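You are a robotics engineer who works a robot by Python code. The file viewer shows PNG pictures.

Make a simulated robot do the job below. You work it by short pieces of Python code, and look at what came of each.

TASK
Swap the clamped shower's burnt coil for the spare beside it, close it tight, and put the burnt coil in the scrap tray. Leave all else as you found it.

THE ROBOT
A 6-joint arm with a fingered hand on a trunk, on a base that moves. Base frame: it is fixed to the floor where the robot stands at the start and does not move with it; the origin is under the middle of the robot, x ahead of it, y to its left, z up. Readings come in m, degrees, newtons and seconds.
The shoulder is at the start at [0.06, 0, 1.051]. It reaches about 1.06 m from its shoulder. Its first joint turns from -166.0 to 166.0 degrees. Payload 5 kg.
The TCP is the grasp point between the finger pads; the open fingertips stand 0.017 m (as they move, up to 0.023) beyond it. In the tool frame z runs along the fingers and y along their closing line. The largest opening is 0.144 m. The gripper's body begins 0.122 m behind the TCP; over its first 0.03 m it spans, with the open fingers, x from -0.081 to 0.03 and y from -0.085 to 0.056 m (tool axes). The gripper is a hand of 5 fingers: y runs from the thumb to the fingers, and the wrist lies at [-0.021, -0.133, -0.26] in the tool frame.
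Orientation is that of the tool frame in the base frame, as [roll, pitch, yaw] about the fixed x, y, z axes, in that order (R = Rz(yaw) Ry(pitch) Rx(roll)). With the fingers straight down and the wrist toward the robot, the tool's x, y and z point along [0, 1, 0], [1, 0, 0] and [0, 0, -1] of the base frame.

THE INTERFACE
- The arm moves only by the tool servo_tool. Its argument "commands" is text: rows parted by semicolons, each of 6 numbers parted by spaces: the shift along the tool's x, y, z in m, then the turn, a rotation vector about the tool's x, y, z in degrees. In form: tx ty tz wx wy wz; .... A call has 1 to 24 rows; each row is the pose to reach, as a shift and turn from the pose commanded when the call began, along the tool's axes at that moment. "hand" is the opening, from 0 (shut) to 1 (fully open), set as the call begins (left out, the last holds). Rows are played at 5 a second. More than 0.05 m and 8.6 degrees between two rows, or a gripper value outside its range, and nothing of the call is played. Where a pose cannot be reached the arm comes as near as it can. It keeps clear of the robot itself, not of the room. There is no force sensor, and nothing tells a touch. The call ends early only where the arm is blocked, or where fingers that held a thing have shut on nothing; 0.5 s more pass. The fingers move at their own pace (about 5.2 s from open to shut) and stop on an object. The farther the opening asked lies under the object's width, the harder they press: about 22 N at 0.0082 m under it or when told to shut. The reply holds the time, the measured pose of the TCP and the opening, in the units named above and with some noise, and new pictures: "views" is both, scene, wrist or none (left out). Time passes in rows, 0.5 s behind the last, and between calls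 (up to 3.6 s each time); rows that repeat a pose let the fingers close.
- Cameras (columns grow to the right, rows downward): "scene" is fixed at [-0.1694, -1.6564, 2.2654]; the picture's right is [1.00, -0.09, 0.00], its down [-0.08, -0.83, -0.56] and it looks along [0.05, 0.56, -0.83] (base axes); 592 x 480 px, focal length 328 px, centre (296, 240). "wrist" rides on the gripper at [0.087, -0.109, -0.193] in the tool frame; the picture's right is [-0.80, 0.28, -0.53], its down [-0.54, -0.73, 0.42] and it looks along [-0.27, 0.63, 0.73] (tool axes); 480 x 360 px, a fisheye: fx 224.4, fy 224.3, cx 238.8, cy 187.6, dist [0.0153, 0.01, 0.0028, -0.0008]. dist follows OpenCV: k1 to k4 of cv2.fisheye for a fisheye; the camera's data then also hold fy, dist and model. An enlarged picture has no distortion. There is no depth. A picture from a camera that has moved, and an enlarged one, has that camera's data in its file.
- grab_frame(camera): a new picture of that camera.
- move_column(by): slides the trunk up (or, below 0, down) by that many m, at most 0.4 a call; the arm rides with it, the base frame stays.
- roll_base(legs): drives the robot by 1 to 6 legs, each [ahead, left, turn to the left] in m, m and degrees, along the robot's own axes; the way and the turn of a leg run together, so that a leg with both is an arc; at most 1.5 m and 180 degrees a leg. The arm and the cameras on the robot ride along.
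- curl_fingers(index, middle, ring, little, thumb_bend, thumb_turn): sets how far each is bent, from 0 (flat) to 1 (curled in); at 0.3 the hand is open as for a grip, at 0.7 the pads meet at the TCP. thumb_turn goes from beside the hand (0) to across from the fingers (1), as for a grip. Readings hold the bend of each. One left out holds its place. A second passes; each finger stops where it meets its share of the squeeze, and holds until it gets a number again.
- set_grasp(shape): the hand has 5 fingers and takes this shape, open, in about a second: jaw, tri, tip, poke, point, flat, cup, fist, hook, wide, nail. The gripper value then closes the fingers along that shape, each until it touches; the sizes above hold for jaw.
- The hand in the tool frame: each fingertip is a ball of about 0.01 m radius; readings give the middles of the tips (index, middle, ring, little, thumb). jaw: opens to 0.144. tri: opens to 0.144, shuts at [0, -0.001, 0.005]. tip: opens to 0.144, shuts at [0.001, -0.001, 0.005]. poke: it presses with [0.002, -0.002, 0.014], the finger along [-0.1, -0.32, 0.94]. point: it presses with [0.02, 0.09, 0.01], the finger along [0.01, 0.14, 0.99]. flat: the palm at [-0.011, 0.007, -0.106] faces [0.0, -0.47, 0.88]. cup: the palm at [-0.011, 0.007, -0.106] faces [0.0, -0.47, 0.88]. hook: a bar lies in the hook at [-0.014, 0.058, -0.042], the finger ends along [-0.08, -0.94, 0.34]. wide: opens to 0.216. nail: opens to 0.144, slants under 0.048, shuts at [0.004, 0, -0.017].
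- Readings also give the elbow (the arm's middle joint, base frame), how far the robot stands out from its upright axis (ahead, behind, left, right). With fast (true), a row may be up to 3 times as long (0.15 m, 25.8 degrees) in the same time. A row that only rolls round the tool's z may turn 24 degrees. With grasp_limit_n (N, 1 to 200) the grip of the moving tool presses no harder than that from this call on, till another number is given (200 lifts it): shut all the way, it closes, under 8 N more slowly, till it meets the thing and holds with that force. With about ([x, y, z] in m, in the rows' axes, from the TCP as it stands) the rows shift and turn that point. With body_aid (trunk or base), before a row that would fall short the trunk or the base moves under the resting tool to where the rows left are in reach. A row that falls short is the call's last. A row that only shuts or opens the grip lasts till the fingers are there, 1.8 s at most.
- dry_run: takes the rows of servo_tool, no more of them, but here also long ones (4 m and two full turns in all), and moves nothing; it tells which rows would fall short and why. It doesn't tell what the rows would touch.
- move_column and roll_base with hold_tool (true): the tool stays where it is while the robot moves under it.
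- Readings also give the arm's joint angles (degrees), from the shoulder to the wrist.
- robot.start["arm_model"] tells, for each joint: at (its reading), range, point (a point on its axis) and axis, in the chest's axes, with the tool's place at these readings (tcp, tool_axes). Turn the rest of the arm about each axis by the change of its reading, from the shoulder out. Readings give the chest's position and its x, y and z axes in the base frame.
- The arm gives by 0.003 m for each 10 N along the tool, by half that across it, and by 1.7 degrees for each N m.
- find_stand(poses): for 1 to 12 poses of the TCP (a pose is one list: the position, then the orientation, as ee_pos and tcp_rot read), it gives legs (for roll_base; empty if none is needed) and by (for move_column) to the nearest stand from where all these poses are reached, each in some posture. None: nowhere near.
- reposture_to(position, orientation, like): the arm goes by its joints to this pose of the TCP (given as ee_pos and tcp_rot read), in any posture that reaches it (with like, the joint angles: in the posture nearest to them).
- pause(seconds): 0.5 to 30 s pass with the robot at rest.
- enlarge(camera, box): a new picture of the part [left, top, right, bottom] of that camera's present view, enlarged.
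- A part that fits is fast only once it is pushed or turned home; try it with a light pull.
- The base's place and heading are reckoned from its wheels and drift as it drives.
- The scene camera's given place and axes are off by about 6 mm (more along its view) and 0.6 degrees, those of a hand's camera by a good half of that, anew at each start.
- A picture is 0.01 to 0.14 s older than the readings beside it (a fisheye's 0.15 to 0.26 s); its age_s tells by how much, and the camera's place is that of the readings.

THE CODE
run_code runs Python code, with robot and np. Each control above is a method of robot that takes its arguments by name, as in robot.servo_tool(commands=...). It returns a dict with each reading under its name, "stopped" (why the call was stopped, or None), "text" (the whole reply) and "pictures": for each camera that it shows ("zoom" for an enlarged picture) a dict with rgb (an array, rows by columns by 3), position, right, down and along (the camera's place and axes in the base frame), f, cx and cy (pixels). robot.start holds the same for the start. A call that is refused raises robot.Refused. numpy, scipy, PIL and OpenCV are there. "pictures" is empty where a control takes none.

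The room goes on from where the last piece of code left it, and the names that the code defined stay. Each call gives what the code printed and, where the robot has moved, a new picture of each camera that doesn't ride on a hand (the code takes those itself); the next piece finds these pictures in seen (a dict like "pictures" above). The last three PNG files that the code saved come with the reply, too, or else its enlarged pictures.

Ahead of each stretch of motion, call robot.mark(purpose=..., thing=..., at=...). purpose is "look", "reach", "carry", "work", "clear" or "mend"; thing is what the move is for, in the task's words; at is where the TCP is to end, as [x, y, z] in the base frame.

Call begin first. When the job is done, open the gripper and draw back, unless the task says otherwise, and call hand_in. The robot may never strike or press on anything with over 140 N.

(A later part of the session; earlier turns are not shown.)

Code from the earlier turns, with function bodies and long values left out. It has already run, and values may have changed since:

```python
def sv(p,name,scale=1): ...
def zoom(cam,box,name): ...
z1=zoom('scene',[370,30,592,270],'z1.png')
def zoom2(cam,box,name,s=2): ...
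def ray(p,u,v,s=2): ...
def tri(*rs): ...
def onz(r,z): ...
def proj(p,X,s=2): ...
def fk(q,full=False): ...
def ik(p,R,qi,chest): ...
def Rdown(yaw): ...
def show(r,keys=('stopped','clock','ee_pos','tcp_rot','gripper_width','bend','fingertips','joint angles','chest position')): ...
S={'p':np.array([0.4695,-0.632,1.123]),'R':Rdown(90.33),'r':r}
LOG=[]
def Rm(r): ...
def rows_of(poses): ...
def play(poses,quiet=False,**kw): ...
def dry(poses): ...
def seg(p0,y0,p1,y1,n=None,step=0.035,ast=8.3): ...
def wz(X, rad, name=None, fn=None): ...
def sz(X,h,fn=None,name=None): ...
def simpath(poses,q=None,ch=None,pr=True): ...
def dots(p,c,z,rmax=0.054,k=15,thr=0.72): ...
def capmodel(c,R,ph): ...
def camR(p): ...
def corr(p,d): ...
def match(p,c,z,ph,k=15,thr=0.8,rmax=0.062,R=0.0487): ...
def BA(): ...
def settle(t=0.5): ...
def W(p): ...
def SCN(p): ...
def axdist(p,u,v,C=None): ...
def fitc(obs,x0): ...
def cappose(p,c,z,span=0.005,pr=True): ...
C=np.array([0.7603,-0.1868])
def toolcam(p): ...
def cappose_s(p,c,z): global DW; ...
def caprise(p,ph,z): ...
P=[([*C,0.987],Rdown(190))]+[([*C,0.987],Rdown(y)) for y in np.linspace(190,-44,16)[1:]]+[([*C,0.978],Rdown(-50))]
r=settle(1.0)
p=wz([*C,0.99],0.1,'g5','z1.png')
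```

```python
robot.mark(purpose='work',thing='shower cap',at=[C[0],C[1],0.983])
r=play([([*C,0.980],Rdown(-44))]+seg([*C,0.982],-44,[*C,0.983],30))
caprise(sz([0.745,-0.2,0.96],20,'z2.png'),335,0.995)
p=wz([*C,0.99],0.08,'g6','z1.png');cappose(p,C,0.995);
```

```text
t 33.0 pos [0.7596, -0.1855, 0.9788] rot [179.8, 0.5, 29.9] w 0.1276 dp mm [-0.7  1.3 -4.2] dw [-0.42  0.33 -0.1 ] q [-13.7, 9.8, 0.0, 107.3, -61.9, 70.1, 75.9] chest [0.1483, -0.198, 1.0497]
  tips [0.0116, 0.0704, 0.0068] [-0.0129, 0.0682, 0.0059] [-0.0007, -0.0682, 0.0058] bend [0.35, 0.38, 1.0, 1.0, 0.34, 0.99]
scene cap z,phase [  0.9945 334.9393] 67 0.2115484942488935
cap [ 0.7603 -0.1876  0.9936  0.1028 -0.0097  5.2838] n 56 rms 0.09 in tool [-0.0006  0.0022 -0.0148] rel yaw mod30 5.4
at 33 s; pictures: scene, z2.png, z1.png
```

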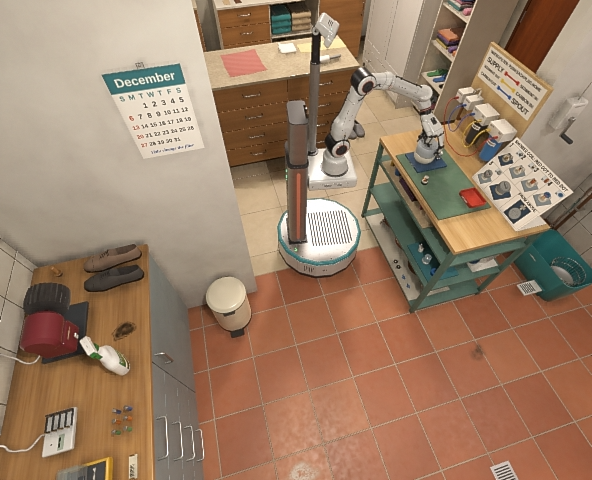

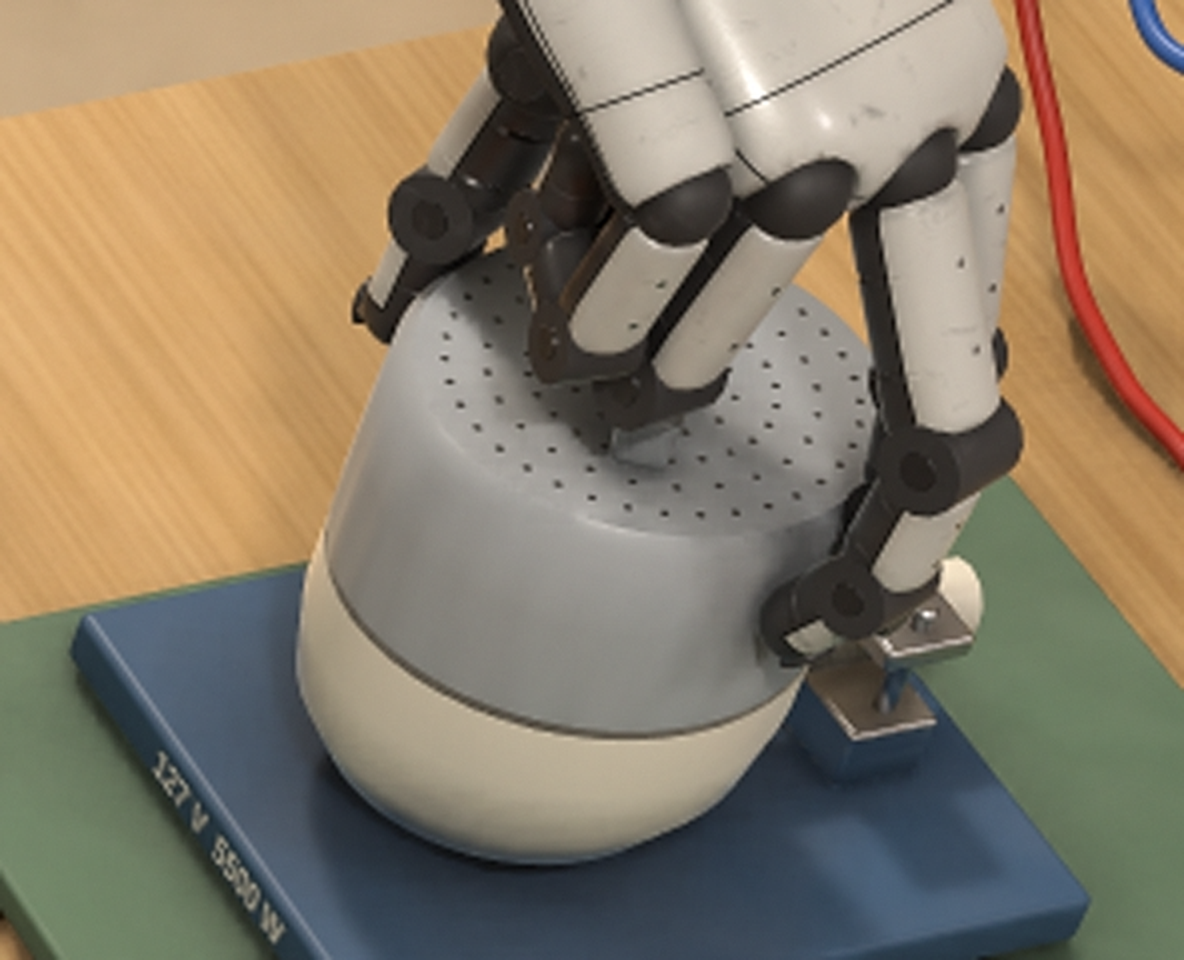

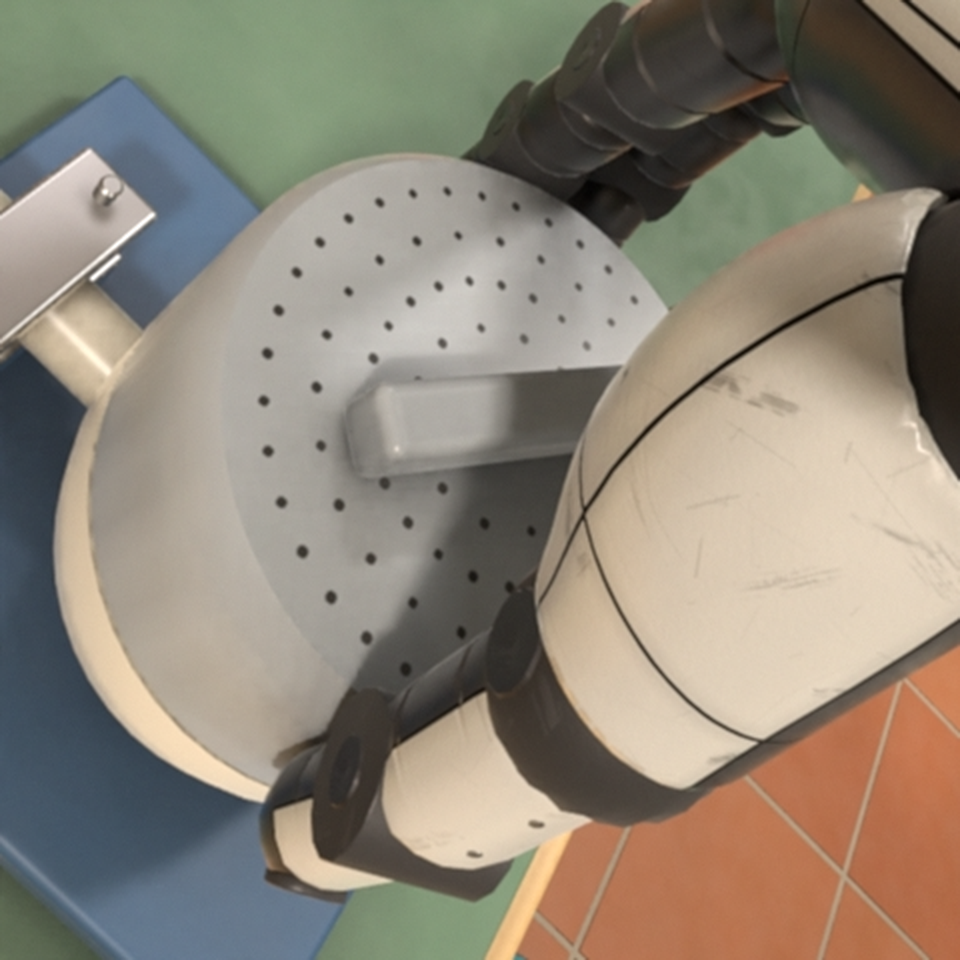

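```python
y0=30
for y in (85,140,195):
    tot=245+y+50; zc_=0.9918+tot/360*0.003
    r=play(seg(S['p'],y0,[*C,0.983+(y-30)/360*0.003],y));y0=y
    x=caprise(sz([0.745,-0.2,0.96],20,'z2.png'),10+tot,zc_+0.0005)
    p=wz([*C,0.99],0.08,'g7','z1.png');xx=cappose(p,C,0.996)[0]
    print('total',tot,'expected',zc_)
    if x[0]>zc_+0.001 or xx[2]>zc_+0.002: break
```

```text
t 34.7 pos [0.7595, -0.1881, 0.9782] rot [179.6, 0.3, 85.1] w 0.1276 dp mm [-0.8 -1.3 -5.3] dw [-0.33 -0.37  0.1 ] q [0.1, -0.2, 0.0, 119.2, -15.4, 27.7, 4.5] chest [0.1486, -0.1984, 1.0501]
  tips [0.0116, 0.0704, 0.0068] [-0.0129, 0.0682, 0.0059] [0.0, -0.0699, 0.0063] bend [0.36, 0.38, 1.0, 1.0, 0.34, 0.98]
scene cap z,phase [  0.995  389.8925] 54 0.29663107692979934
cap [ 0.7598 -0.1882  0.9949  0.3428 -0.2651  0.1207] n 47 rms 0.11 in tool [-0.0001  0.0004 -0.0167] rel yaw mod30 5.0
total 380 expected 0.9949666666666667
t 36.5 pos [0.7619, -0.1892, 0.9803] rot [179.5, 0.5, 140.1] w 0.1276 dp mm [ 1.6 -2.4 -3.6] dw [ 0.06 -0.7   0.1 ] q [12.9, 11.3, 0.0, 105.4, 26.5, 61.1, -103.2] chest [0.1489, -0.1985, 1.0502]
  tips [0.0116, 0.0704, 0.0068] [-0.0129, 0.0682, 0.0059] [0.0014, -0.0695, 0.0056] bend [0.36, 0.38, 1.0, 1.0, 0.34, 0.98]
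scene cap z,phase [  0.9954 444.7972] 55 0.21850282437969187
cap [ 0.7612 -0.1877  0.9948  0.1491 -0.3138 25.1851] n 53 rms 0.1 in tool [ 0.0013  0.0008 -0.0145] rel yaw mod30 5.1
total 435 expected 0.995425
t 38.2 pos [0.7612, -0.1879, 0.981] rot [179.7, 0.7, -164.8] w 0.1281 dp mm [ 0.9 -1.1 -3.4] dw [ 0.47 -0.6   0.2 ] q [11.1, 30.7, 0.0, 77.7, -1.6, 108.7, -156.8] chest [0.1498, -0.1992, 1.0502]
  tips [0.0116, 0.0704, 0.0068] [-0.0123, 0.0679, 0.0061] [0.0002, -0.0688, 0.0055] bend [0.35, 0.38, 1.0, 1.0, 0.34, 0.98]
scene cap z,phase [  0.9959 499.8509] 71 0.2656619078902288
cap [ 0.7592 -0.1882  0.9945 -0.3756 -0.0211 20.1754] n 56 rms 0.11 in tool [ 0.0019  0.0003 -0.0136] rel yaw mod30 5.0
total 490 expected 0.9958833333333333
at 38 s; pictures: scene, z2.png, z1.png
```

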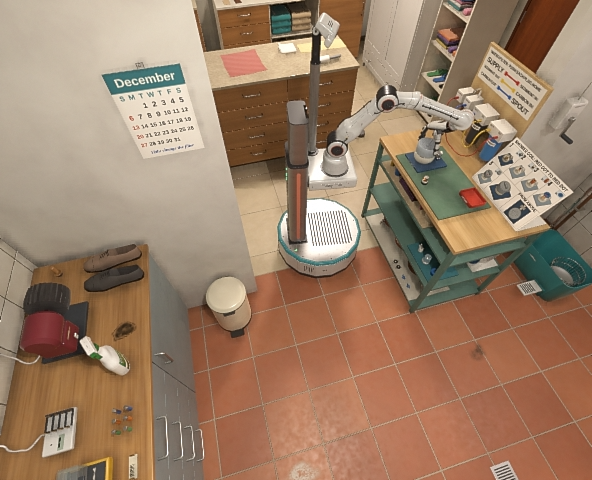

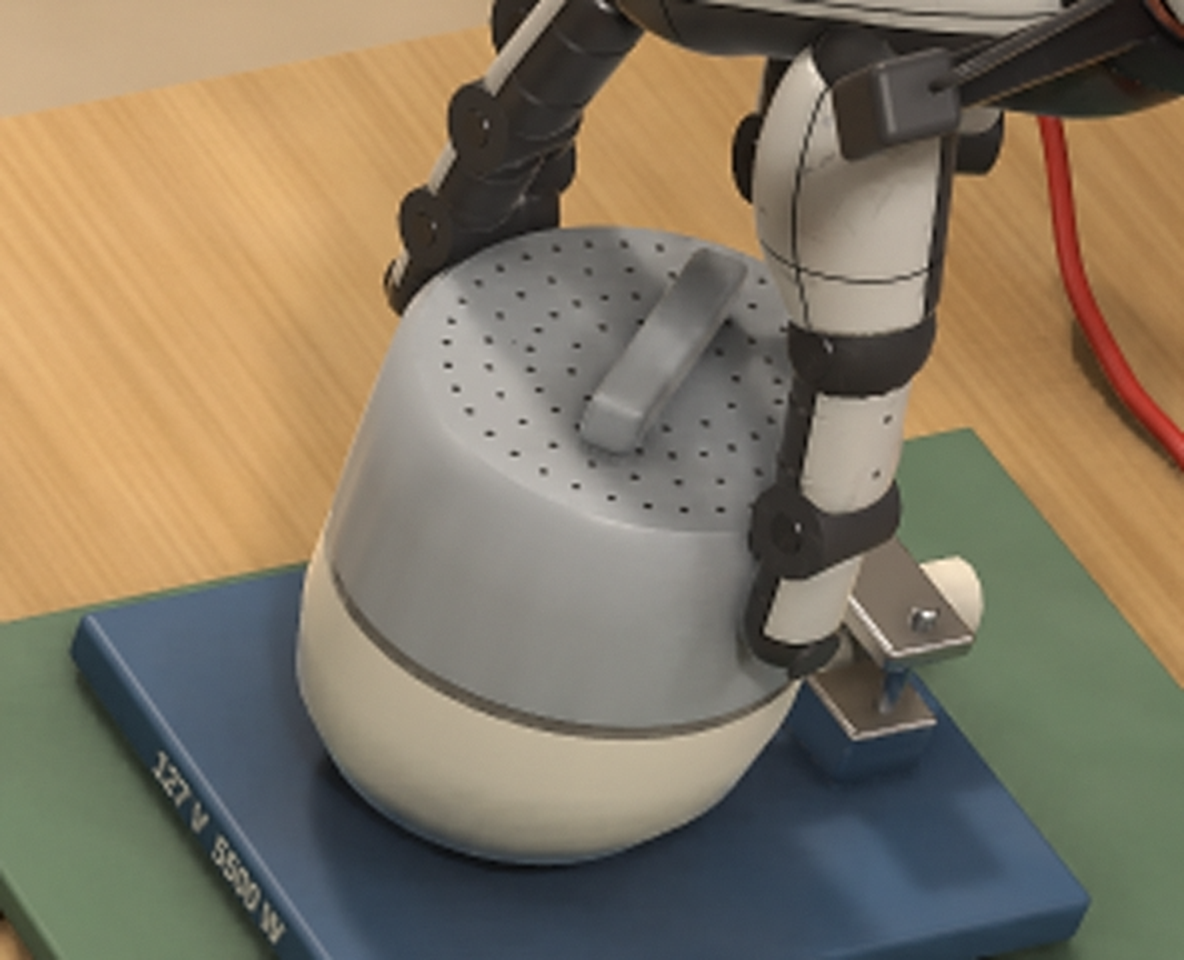

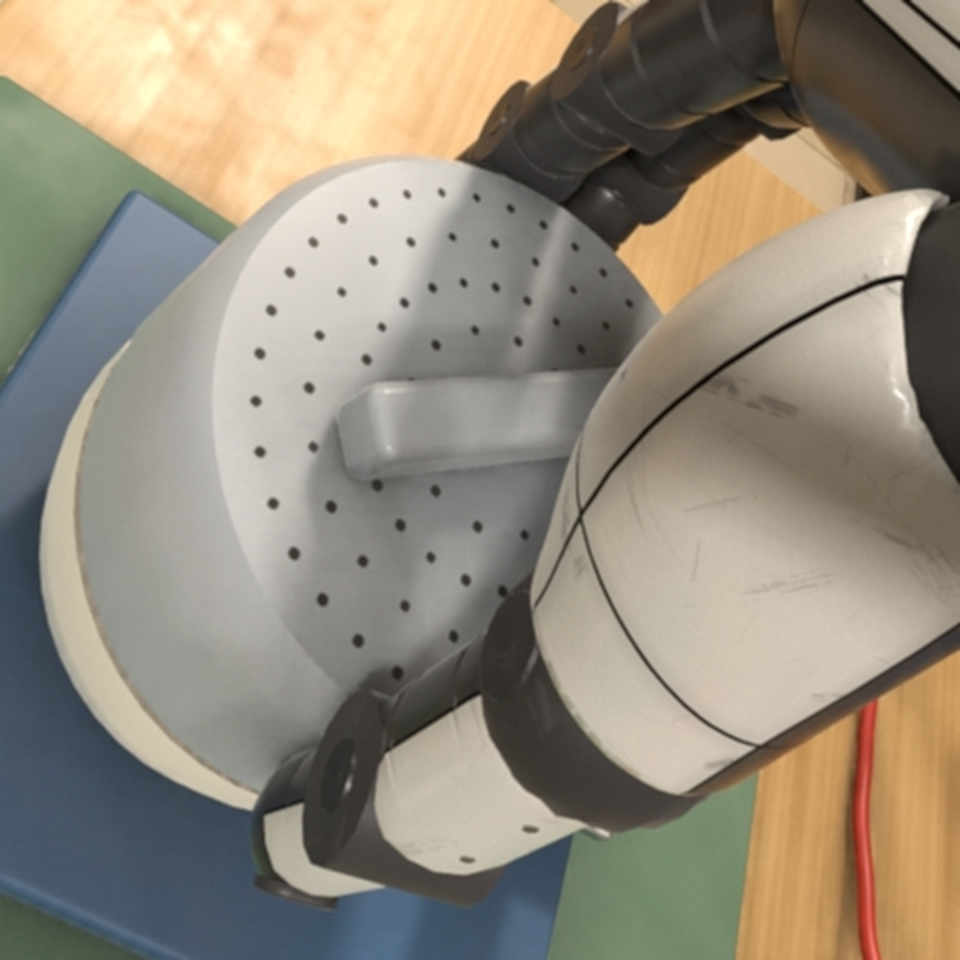

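```python
def hold(n=1,**kw): return play([(S['p'].copy(),S['R'].copy())]*n,**kw)
def swing(ya,yb,z):
    n=int(np.ceil(abs(yb-ya)/15.5))
    ys=np.linspace(ya,yb,n+1)[1:]
    return [([*C,z+(0.008 if i<n-2 else 0.004 if i==n-2 else 0)],Rdown(y)) for i,y in enumerate(ys)]
robot.mark(purpose='reach',thing='shower cap',at=[C[0],C[1],0.981])
r=hold(1,hand=1.0)
if r['gripper_width']<0.135: r=settle(0.5)
r=play(swing(195,-50,0.981))
r=hold(2,hand=0.0)
caprise(sz([0.745,-0.2,0.96],20,'z2.png'),500,0.996);
```

```text
t 40.3 pos [0.7605, -0.186, 0.9831] rot [-179.7, -0.2, -164.8] w 0.1356 dp mm [ 0.2  0.8 -1.3] dw [-0.34  0.11  0.2 ] q [10.7, 30.8, 0.0, 77.1, -2.6, 109.4, -156.0] chest [0.1494, -0.1991, 1.0502]
  tips [0.0126, 0.0815, 0.0047] [-0.012, 0.0819, 0.0061] [-0.0004, -0.0826, 0.0029] bend [0.31, 0.3, 0.95, 0.96, 0.34, 0.97]
Traceback (most recent call last):
  File "code29", line 9, in <module>
    r=play(swing(195,-50,0.981))
  File "code9", line 17, in play
    r=robot.servo_tool(commands=rows_of(poses),**kw)
Refused: row 1 steps farther than a row can; nothing moved
at 41 s; pictures: scene
```

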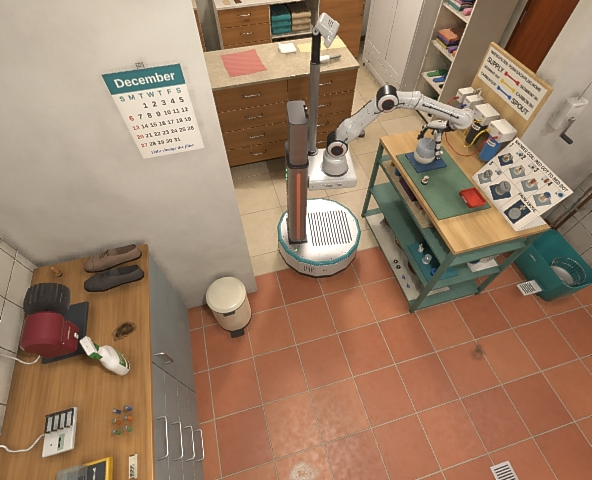

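```python
def swing(ya,yb,z):
    sg=np.sign(yb-ya);n=int(np.ceil((abs(yb-ya)-14)/15.6))
    return [([*C,z+0.007],Rdown(y)) for y in np.linspace(ya+7*sg,yb-7*sg,n+1)]+[([*C,z],Rdown(yb))]
r=play(swing(195,-50,0.981))
r=hold(2,hand=0.0)
caprise(sz([0.745,-0.2,0.96],20,'z2.png'),500,0.996);
```

```text
t 46.9 pos [0.7593, -0.1888, 0.9807] rot [179.7, -0.3, -50.3] w 0.1356 dp mm [-1.  -2.  -0.3] dw [-0.42  0.04 -0.3 ] q [-9.6, 36.8, 0.0, 68.2, -70.4, 137.0, 98.1] chest [0.1482, -0.1982, 1.0511]
  tips [0.0122, 0.081, 0.0056] [-0.012, 0.0819, 0.0061] [-0.0004, -0.0826, 0.0029] bend [0.31, 0.3, 0.95, 0.96, 0.34, 0.97]
t 49.1 pos [0.7592, -0.1891, 0.9809] rot [179.7, 0.0, -49.9] w 0.1257 dp mm [-1.1 -2.3 -0.1] dw [-0.19  0.23  0.1 ] q [-9.6, 36.9, 0.0, 68.0, -70.7, 137.4, 97.3] chest [0.1481, -0.1984, 1.0511]
  tips [0.012, 0.0715, 0.0085] [-0.0132, 0.0662, 0.0058] [0.001, -0.0705, 0.0058] bend [0.34, 0.39, 1.0, 1.0, 0.35, 0.98]
scene cap z,phase [  0.9959 499.9585] 48 0.2332092073045203
at 49 s; pictures: scene, z2.png
```

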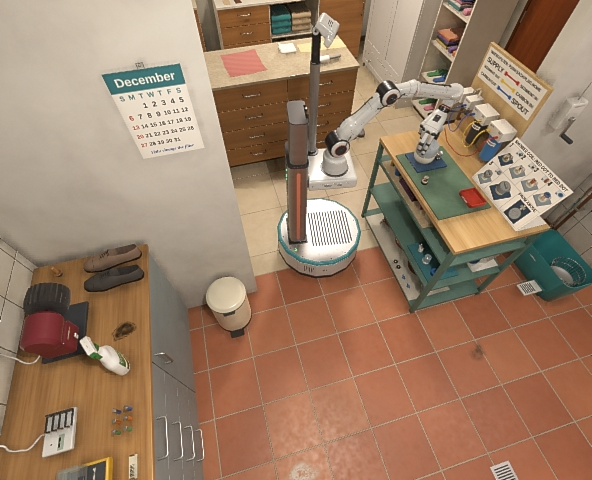

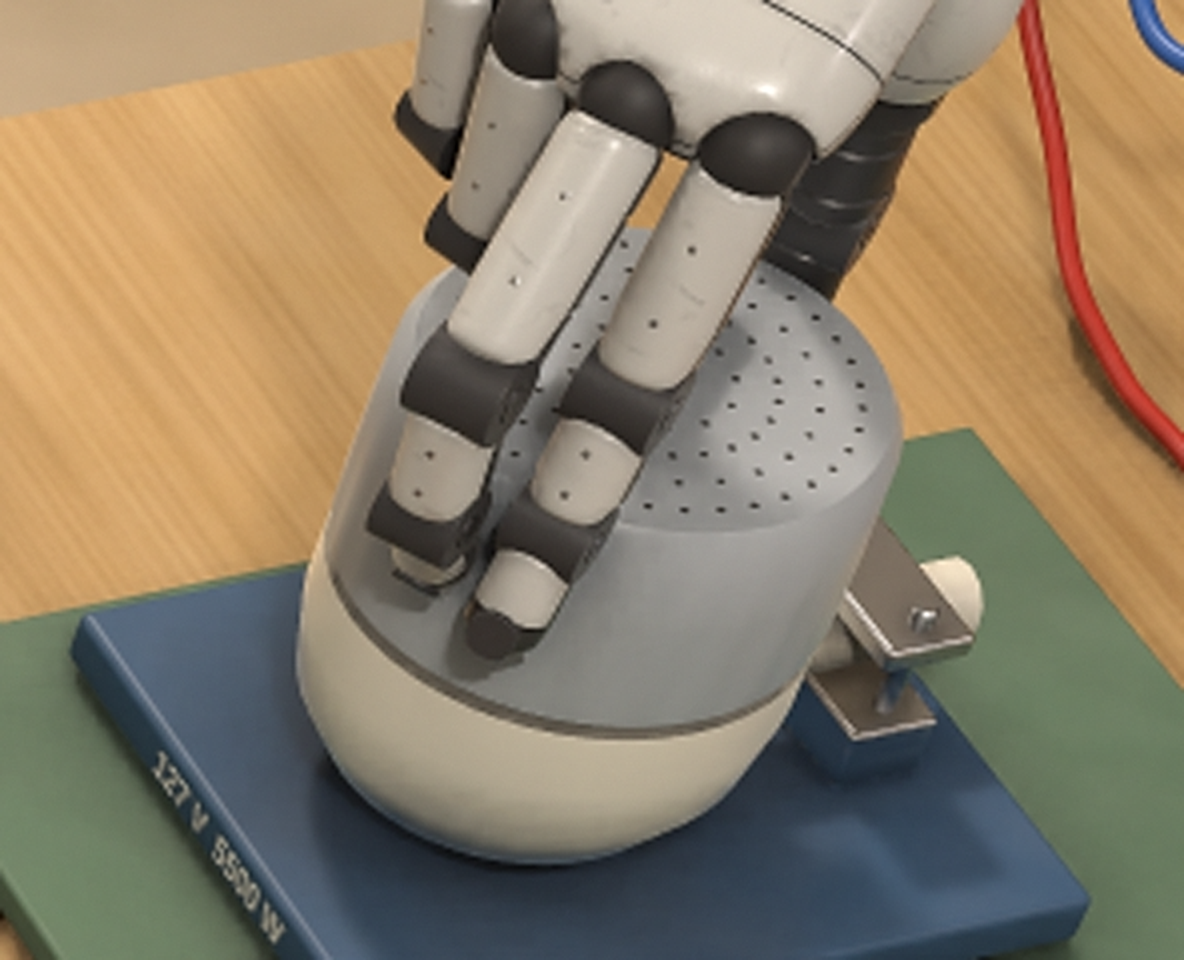

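```python
robot.mark(purpose='work',thing='shower cap',at=[C[0],C[1],0.986])
y0=-50
for y in (15,75,135,195):
    tot=490+y+50; zc_=0.9918+tot/360*0.003
    r=play(seg(S['p'] if y0>-50 else [*C,0.984],y0,[*C,0.9855+(y-15)/360*0.003],y));y0=y
    x=caprise(sz([0.745,-0.2,0.96],20,'z2.png'),10+tot,zc_+0.0005)
    p=wz([*C,0.99],0.08,'g7','z1.png');xx=cappose(p,C,0.997)[0]
    print('total',tot,'expected',zc_)
    if x[0]>zc_+0.001 or xx[2]>zc_+0.002: break
```

```text
t 51.2 pos [0.762, -0.1885, 0.9841] rot [179.4, 0.0, 14.9] w 0.1257 dp mm [ 1.7 -1.7 -1.4] dw [-0.58 -0.15 -0.1 ] q [-14.9, 14.6, 0.0, 100.8, -64.4, 83.3, 82.4] chest [0.1484, -0.1985, 1.051]
  tips [0.0129, 0.0721, 0.0077] [-0.0123, 0.0656, 0.0055] [0.0011, -0.0697, 0.0056] bend [0.33, 0.39, 1.0, 1.0, 0.35, 0.98]
scene cap z,phase [  0.9965 564.7076] 49 0.16317571360940494
cap [ 0.7601 -0.1871  0.9955  0.0412 -0.24   24.7835] n 43 rms 0.15 in tool [-0.0015 -0.0017 -0.0115] rel yaw mod30 9.9
total 555 expected 0.996425
t 53.3 pos [0.7604, -0.1865, 0.9828] rot [179.8, 0.0, 74.9] w 0.127 dp mm [ 0.1  0.3 -3.2] dw [-0.05 -0.19 -0.1 ] q [-3.2, -0.3, 0.0, 118.7, -32.6, 32.4, 28.5] chest [0.1481, -0.1984, 1.0511]
  tips [0.0119, 0.0729, 0.0074] [-0.0122, 0.0675, 0.0059] [0.0004, -0.0681, 0.006] bend [0.34, 0.38, 1.0, 1.0, 0.35, 0.99]
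scene cap z,phase [  0.9969 624.9053] 59 0.2203075408133836
cap [ 0.7594 -0.1859  0.9971  0.3357  0.1077 25.3816] n 47 rms 0.15 in tool [ 0.0003 -0.0011 -0.0143] rel yaw mod30 10.5
total 615 expected 0.9969250000000001
t 55.3 pos [0.7605, -0.1868, 0.9833] rot [179.6, 0.0, 135.2] w 0.126 dp mm [ 0.2  0.  -3.2] dw [ 0.28 -0.28  0.2 ] q [12.3, 9.6, 0.0, 107.0, 26.8, 57.7, -96.9] chest [0.1479, -0.1987, 1.0511]
  tips [0.0116, 0.071, 0.0079] [-0.0135, 0.0671, 0.0061] [-0.0004, -0.0689, 0.0051] bend [0.34, 0.38, 1.0, 1.0, 0.36, 0.98]
scene cap z,phase [  0.9975 684.7029] 59 0.1635286590015939
cap [ 0.7605 -0.1879  0.9975  0.0724  0.0903 25.101 ] n 52 rms 0.2 in tool [-0.0008 -0.0007 -0.0142] rel yaw mod30 9.9
total 675 expected 0.997425
t 57.3 pos [0.7602, -0.1881, 0.9864] rot [179.8, 0.1, -165.0] w 0.1239 dp mm [-0.1 -1.3 -0.6] dw [ 0.22 -0.04  0.  ] q [11.0, 30.9, 0.0, 76.6, -2.7, 110.4, -156.6] chest [0.1482, -0.1987, 1.0511]
  tips [0.012, 0.0701, 0.0085] [-0.0116, 0.0689, 0.006] [-0.0007, -0.0686, 0.0046] bend [0.35, 0.38, 1.0, 1.0, 0.36, 0.99]
scene cap z,phase [  0.9973 746.5227] 3 0.48503174701881097
cap [ 0.7613 -0.1859  1.0013 -0.5364  1.5992 25.7539] n 51 rms 0.13 in tool [-0.0017  0.0019 -0.0149] rel yaw mod30 10.8
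total 735 expected 0.9979250000000001
at 57 s; pictures: scene, z2.png, z1.png
```

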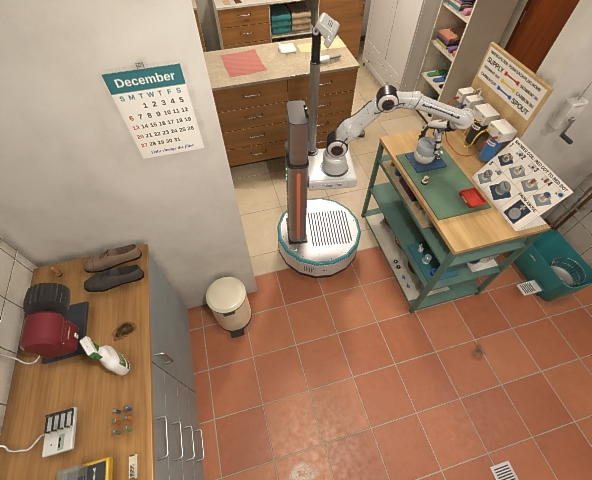

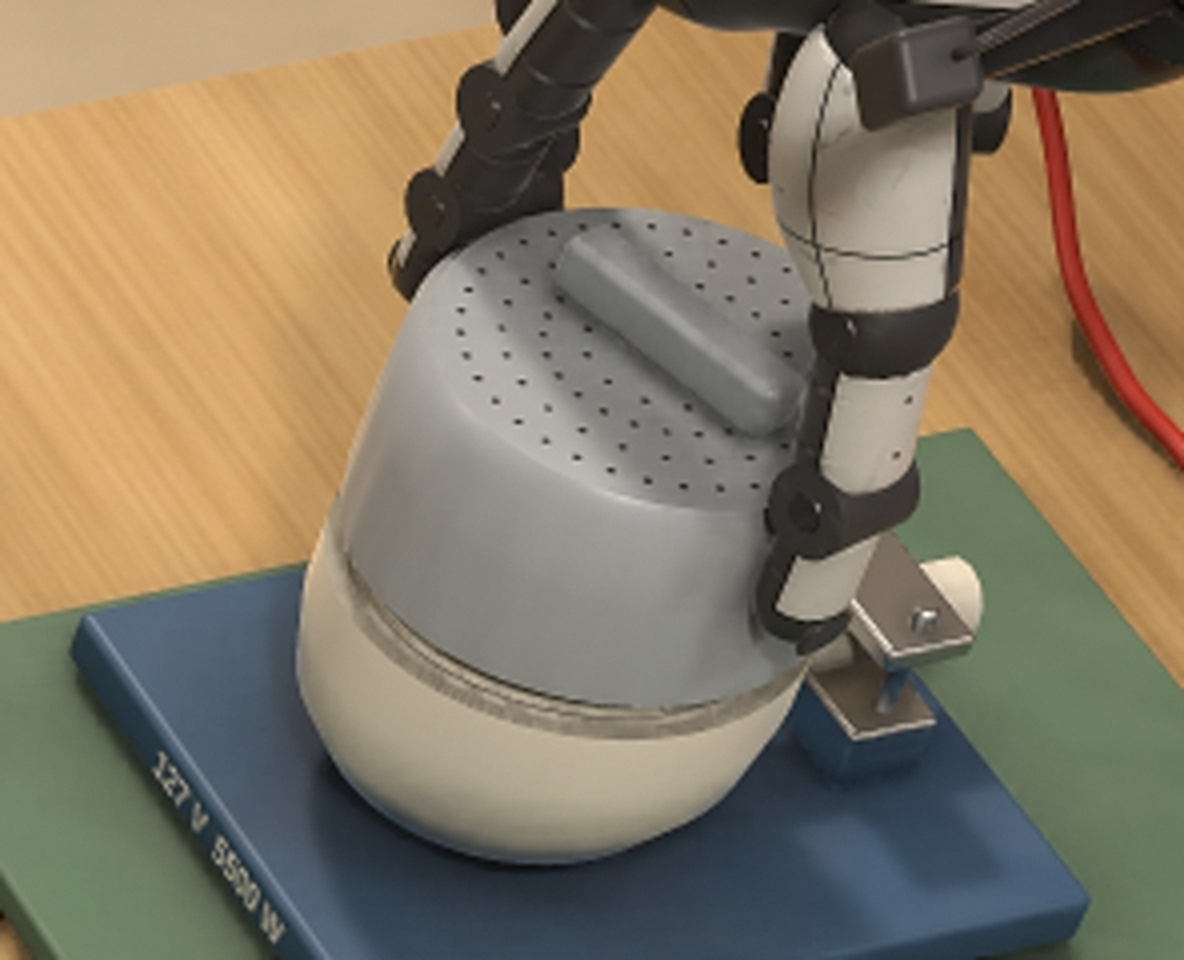

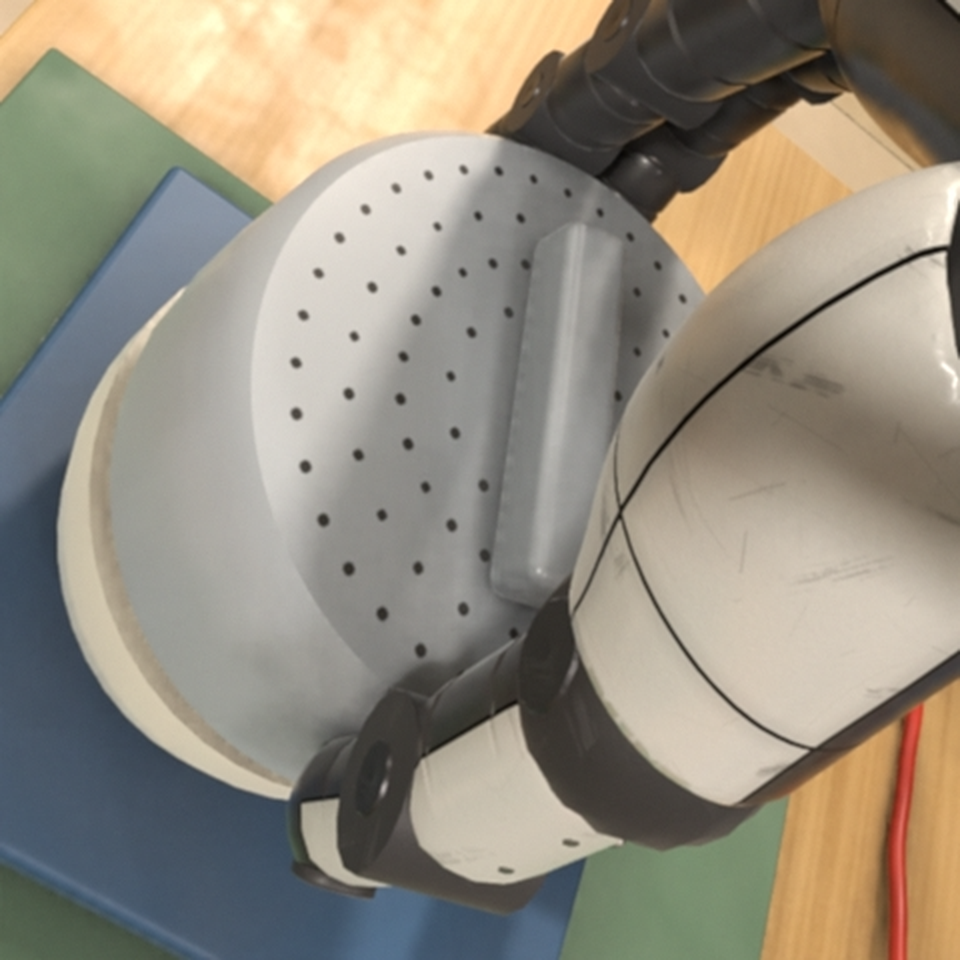

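```python
print('table corners',[onz(ray(SCN(z1),*a,1),0.846) for a in [(172,213),(316,185),(316,446)]])
print('mat',[onz(ray(SCN(z1),*a,1),0.8515) for a in [(199,251),(285,377),(390,353),(292,232)]])
CAPXY=np.array([0.735,0.005])
robot.mark(purpose='carry',thing='shower cap',at=[CAPXY[0],CAPXY[1],0.89])
r=play([([*C,z],Rdown(195)) for z in (0.991,0.998,1.008,1.02,1.035,1.05,1.062,1.07)])
sz([0.745,-0.2,0.98],24,'z2.png','lift')
p=wz([*C,1.06],0.12,'g8','z1.png');cappose(p,C,1.085);
```

```text
table corners [array([0.5797, 0.0882, 0.846 ]), array([1.1116, 0.1844, 0.846 ]), array([ 0.7196, -0.8487,  0.846 ])]
mat [array([ 0.6163, -0.1097,  0.8515]), array([ 0.7139, -0.6284,  0.8515]), array([ 1.0346, -0.575 ,  0.8515]), array([ 0.9397, -0.0516,  0.8515])]
t 59.5 pos [0.7605, -0.1879, 1.0707] rot [179.8, -0.3, -165.0] w 0.1237 dp mm [ 0.2 -1.1  0.7] dw [ 0.12  0.34 -0.  ] q [10.9, 29.2, 0.0, 67.5, -9.8, 124.1, -157.9] chest [0.1481, -0.1987, 1.0511]
  tips [0.012, 0.0701, 0.0085] [-0.012, 0.0665, 0.0062] [0.0013, -0.0689, 0.0045] bend [0.35, 0.38, 1.0, 1.0, 0.36, 0.99]
cap [ 0.7601 -0.1868  1.0849 -0.6583  1.555  25.0053] n 47 rms 0.1 in tool [ 0.0002  0.0012 -0.0142] rel yaw mod30 10.0
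at 60 s; pictures: scene, z2.png, z1.png
```

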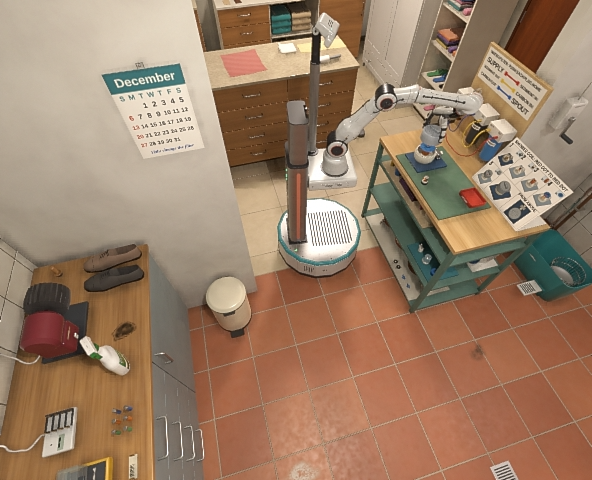

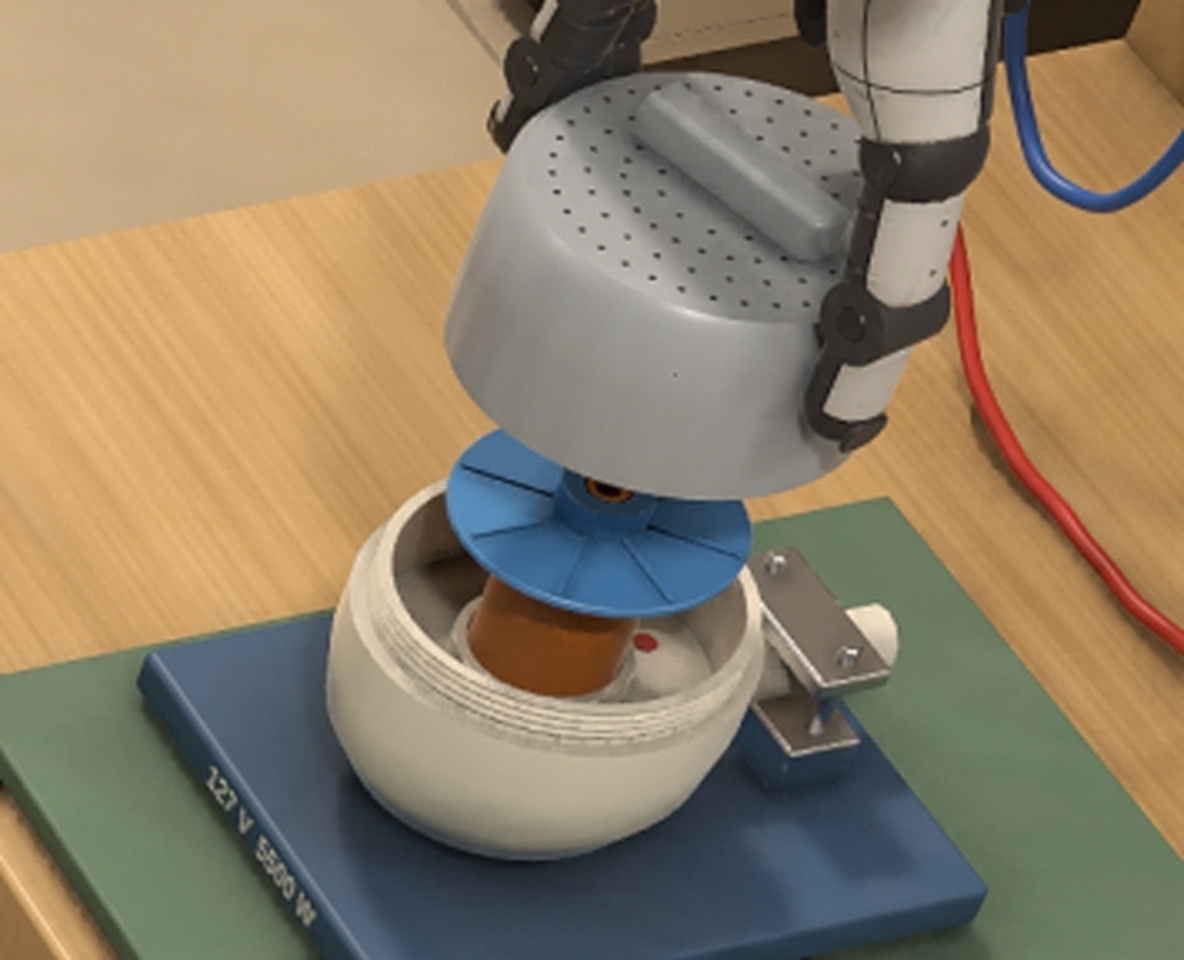

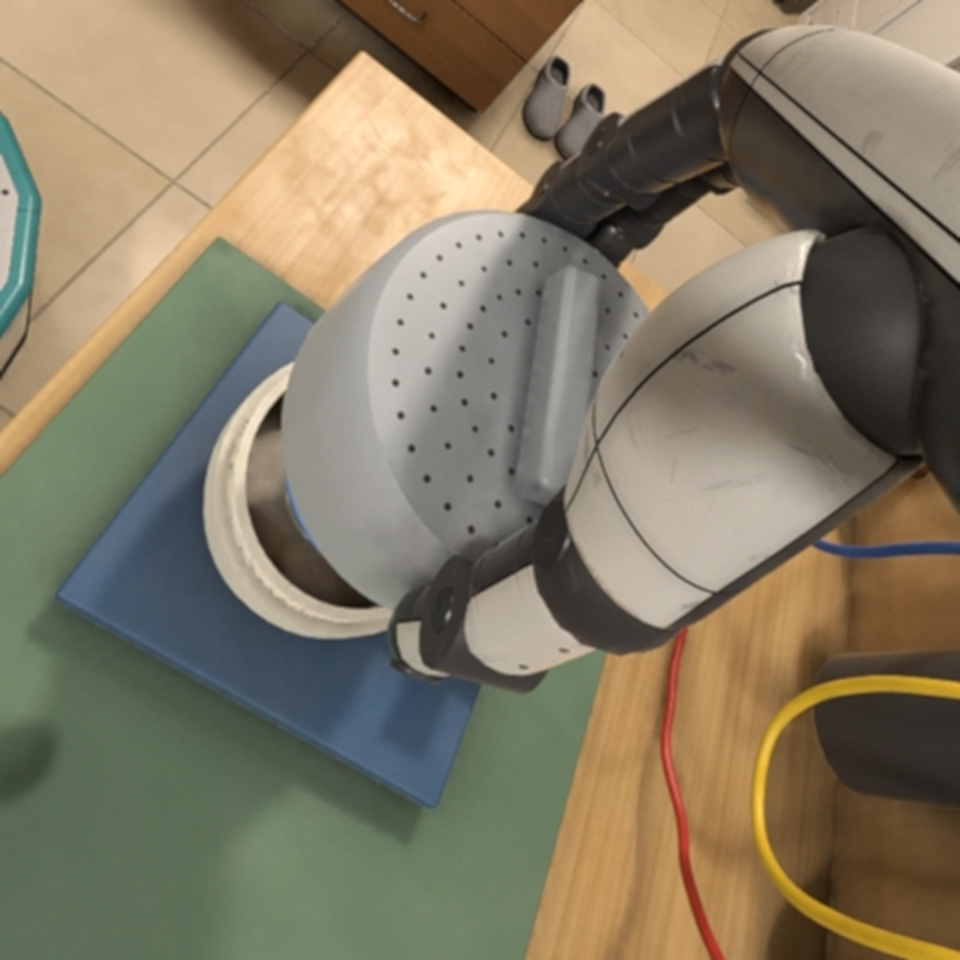

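```python
from scipy.interpolate import PchipInterpolator
def path(way,step=0.03,ast=8.0,ease=True):
    # smooth path through [(x,y,z,yaw)...], first is the start
    w=np.array(way,float);d=np.maximum(np.linalg.norm(np.diff(w[:,:3],axis=0),axis=1)/step,np.abs(np.diff(w[:,3]))/ast)
    t=np.r_[0,np.cumsum(d)];F=PchipInterpolator(t,w);tt=np.linspace(0,t[-1],600);X=F(tt)
    s=np.r_[0,np.cumsum(np.maximum(np.linalg.norm(np.diff(X[:,:3],axis=0),axis=1)/step,np.abs(np.diff(X[:,3]))/ast))]
    L=s[-1];n=max(1,int(np.ceil(L-1.35)));ws_=np.r_[0.5,np.ones(n),0.6,0.25] if ease else np.ones(int(np.ceil(L)))
    u=np.cumsum(ws_)/ws_.sum()*L;Y=F(np.interp(u,s,tt))
    return [(y[:3],Rdown(y[3])) for y in Y]
def cur(yaw): return [*S['p'],yaw]
P=path([cur(195),[0.745,-0.07,1.062,160],[*CAPXY,0.99,135],[*CAPXY,0.902,130]])
print(len(P));simpath(P)
r=play(P)
p=wz([*CAPXY,0.9],0.11,'g9','z1.png');cappose(p,CAPXY,0.916)
sz([0.72,-0.015,0.89],22,'z2.png');sz([0.745,-0.2,0.95],16,'z3.png','open1');
```

```text
13
maxerr 0.0 min [ -13.    5.    0.   71.   -5.   27. -151.] max [ 10.  27.   0. 118.  37. 118. -65.] maxstep [ 4.  4.  0.  6.  7. 10. 12.]
t 62.6 pos [0.736, 0.004, 0.9013] rot [-179.7, 0.2, 130.2] w 0.1237 dp mm [ 1.  -1.  -0.7] dw [-0.35  0.1   0.2 ] q [-12.6, 11.2, 0.0, 117.7, 36.4, 26.9, -70.1] chest [0.1486, -0.198, 1.0498]
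  tips [0.012, 0.0701, 0.0085] [-0.0141, 0.0665, 0.0064] [0.0013, -0.0689, 0.0045] bend [0.35, 0.38, 1.0, 1.0, 0.36, 0.98]
cap [ 0.7356  0.004   0.9157  0.3199  1.336  20.1192] n 51 rms 0.14 in tool [ 0.0002 -0.0004 -0.0144] rel yaw mod30 9.9
at 63 s; pictures: scene, z1.png, z2.png, z3.png
```

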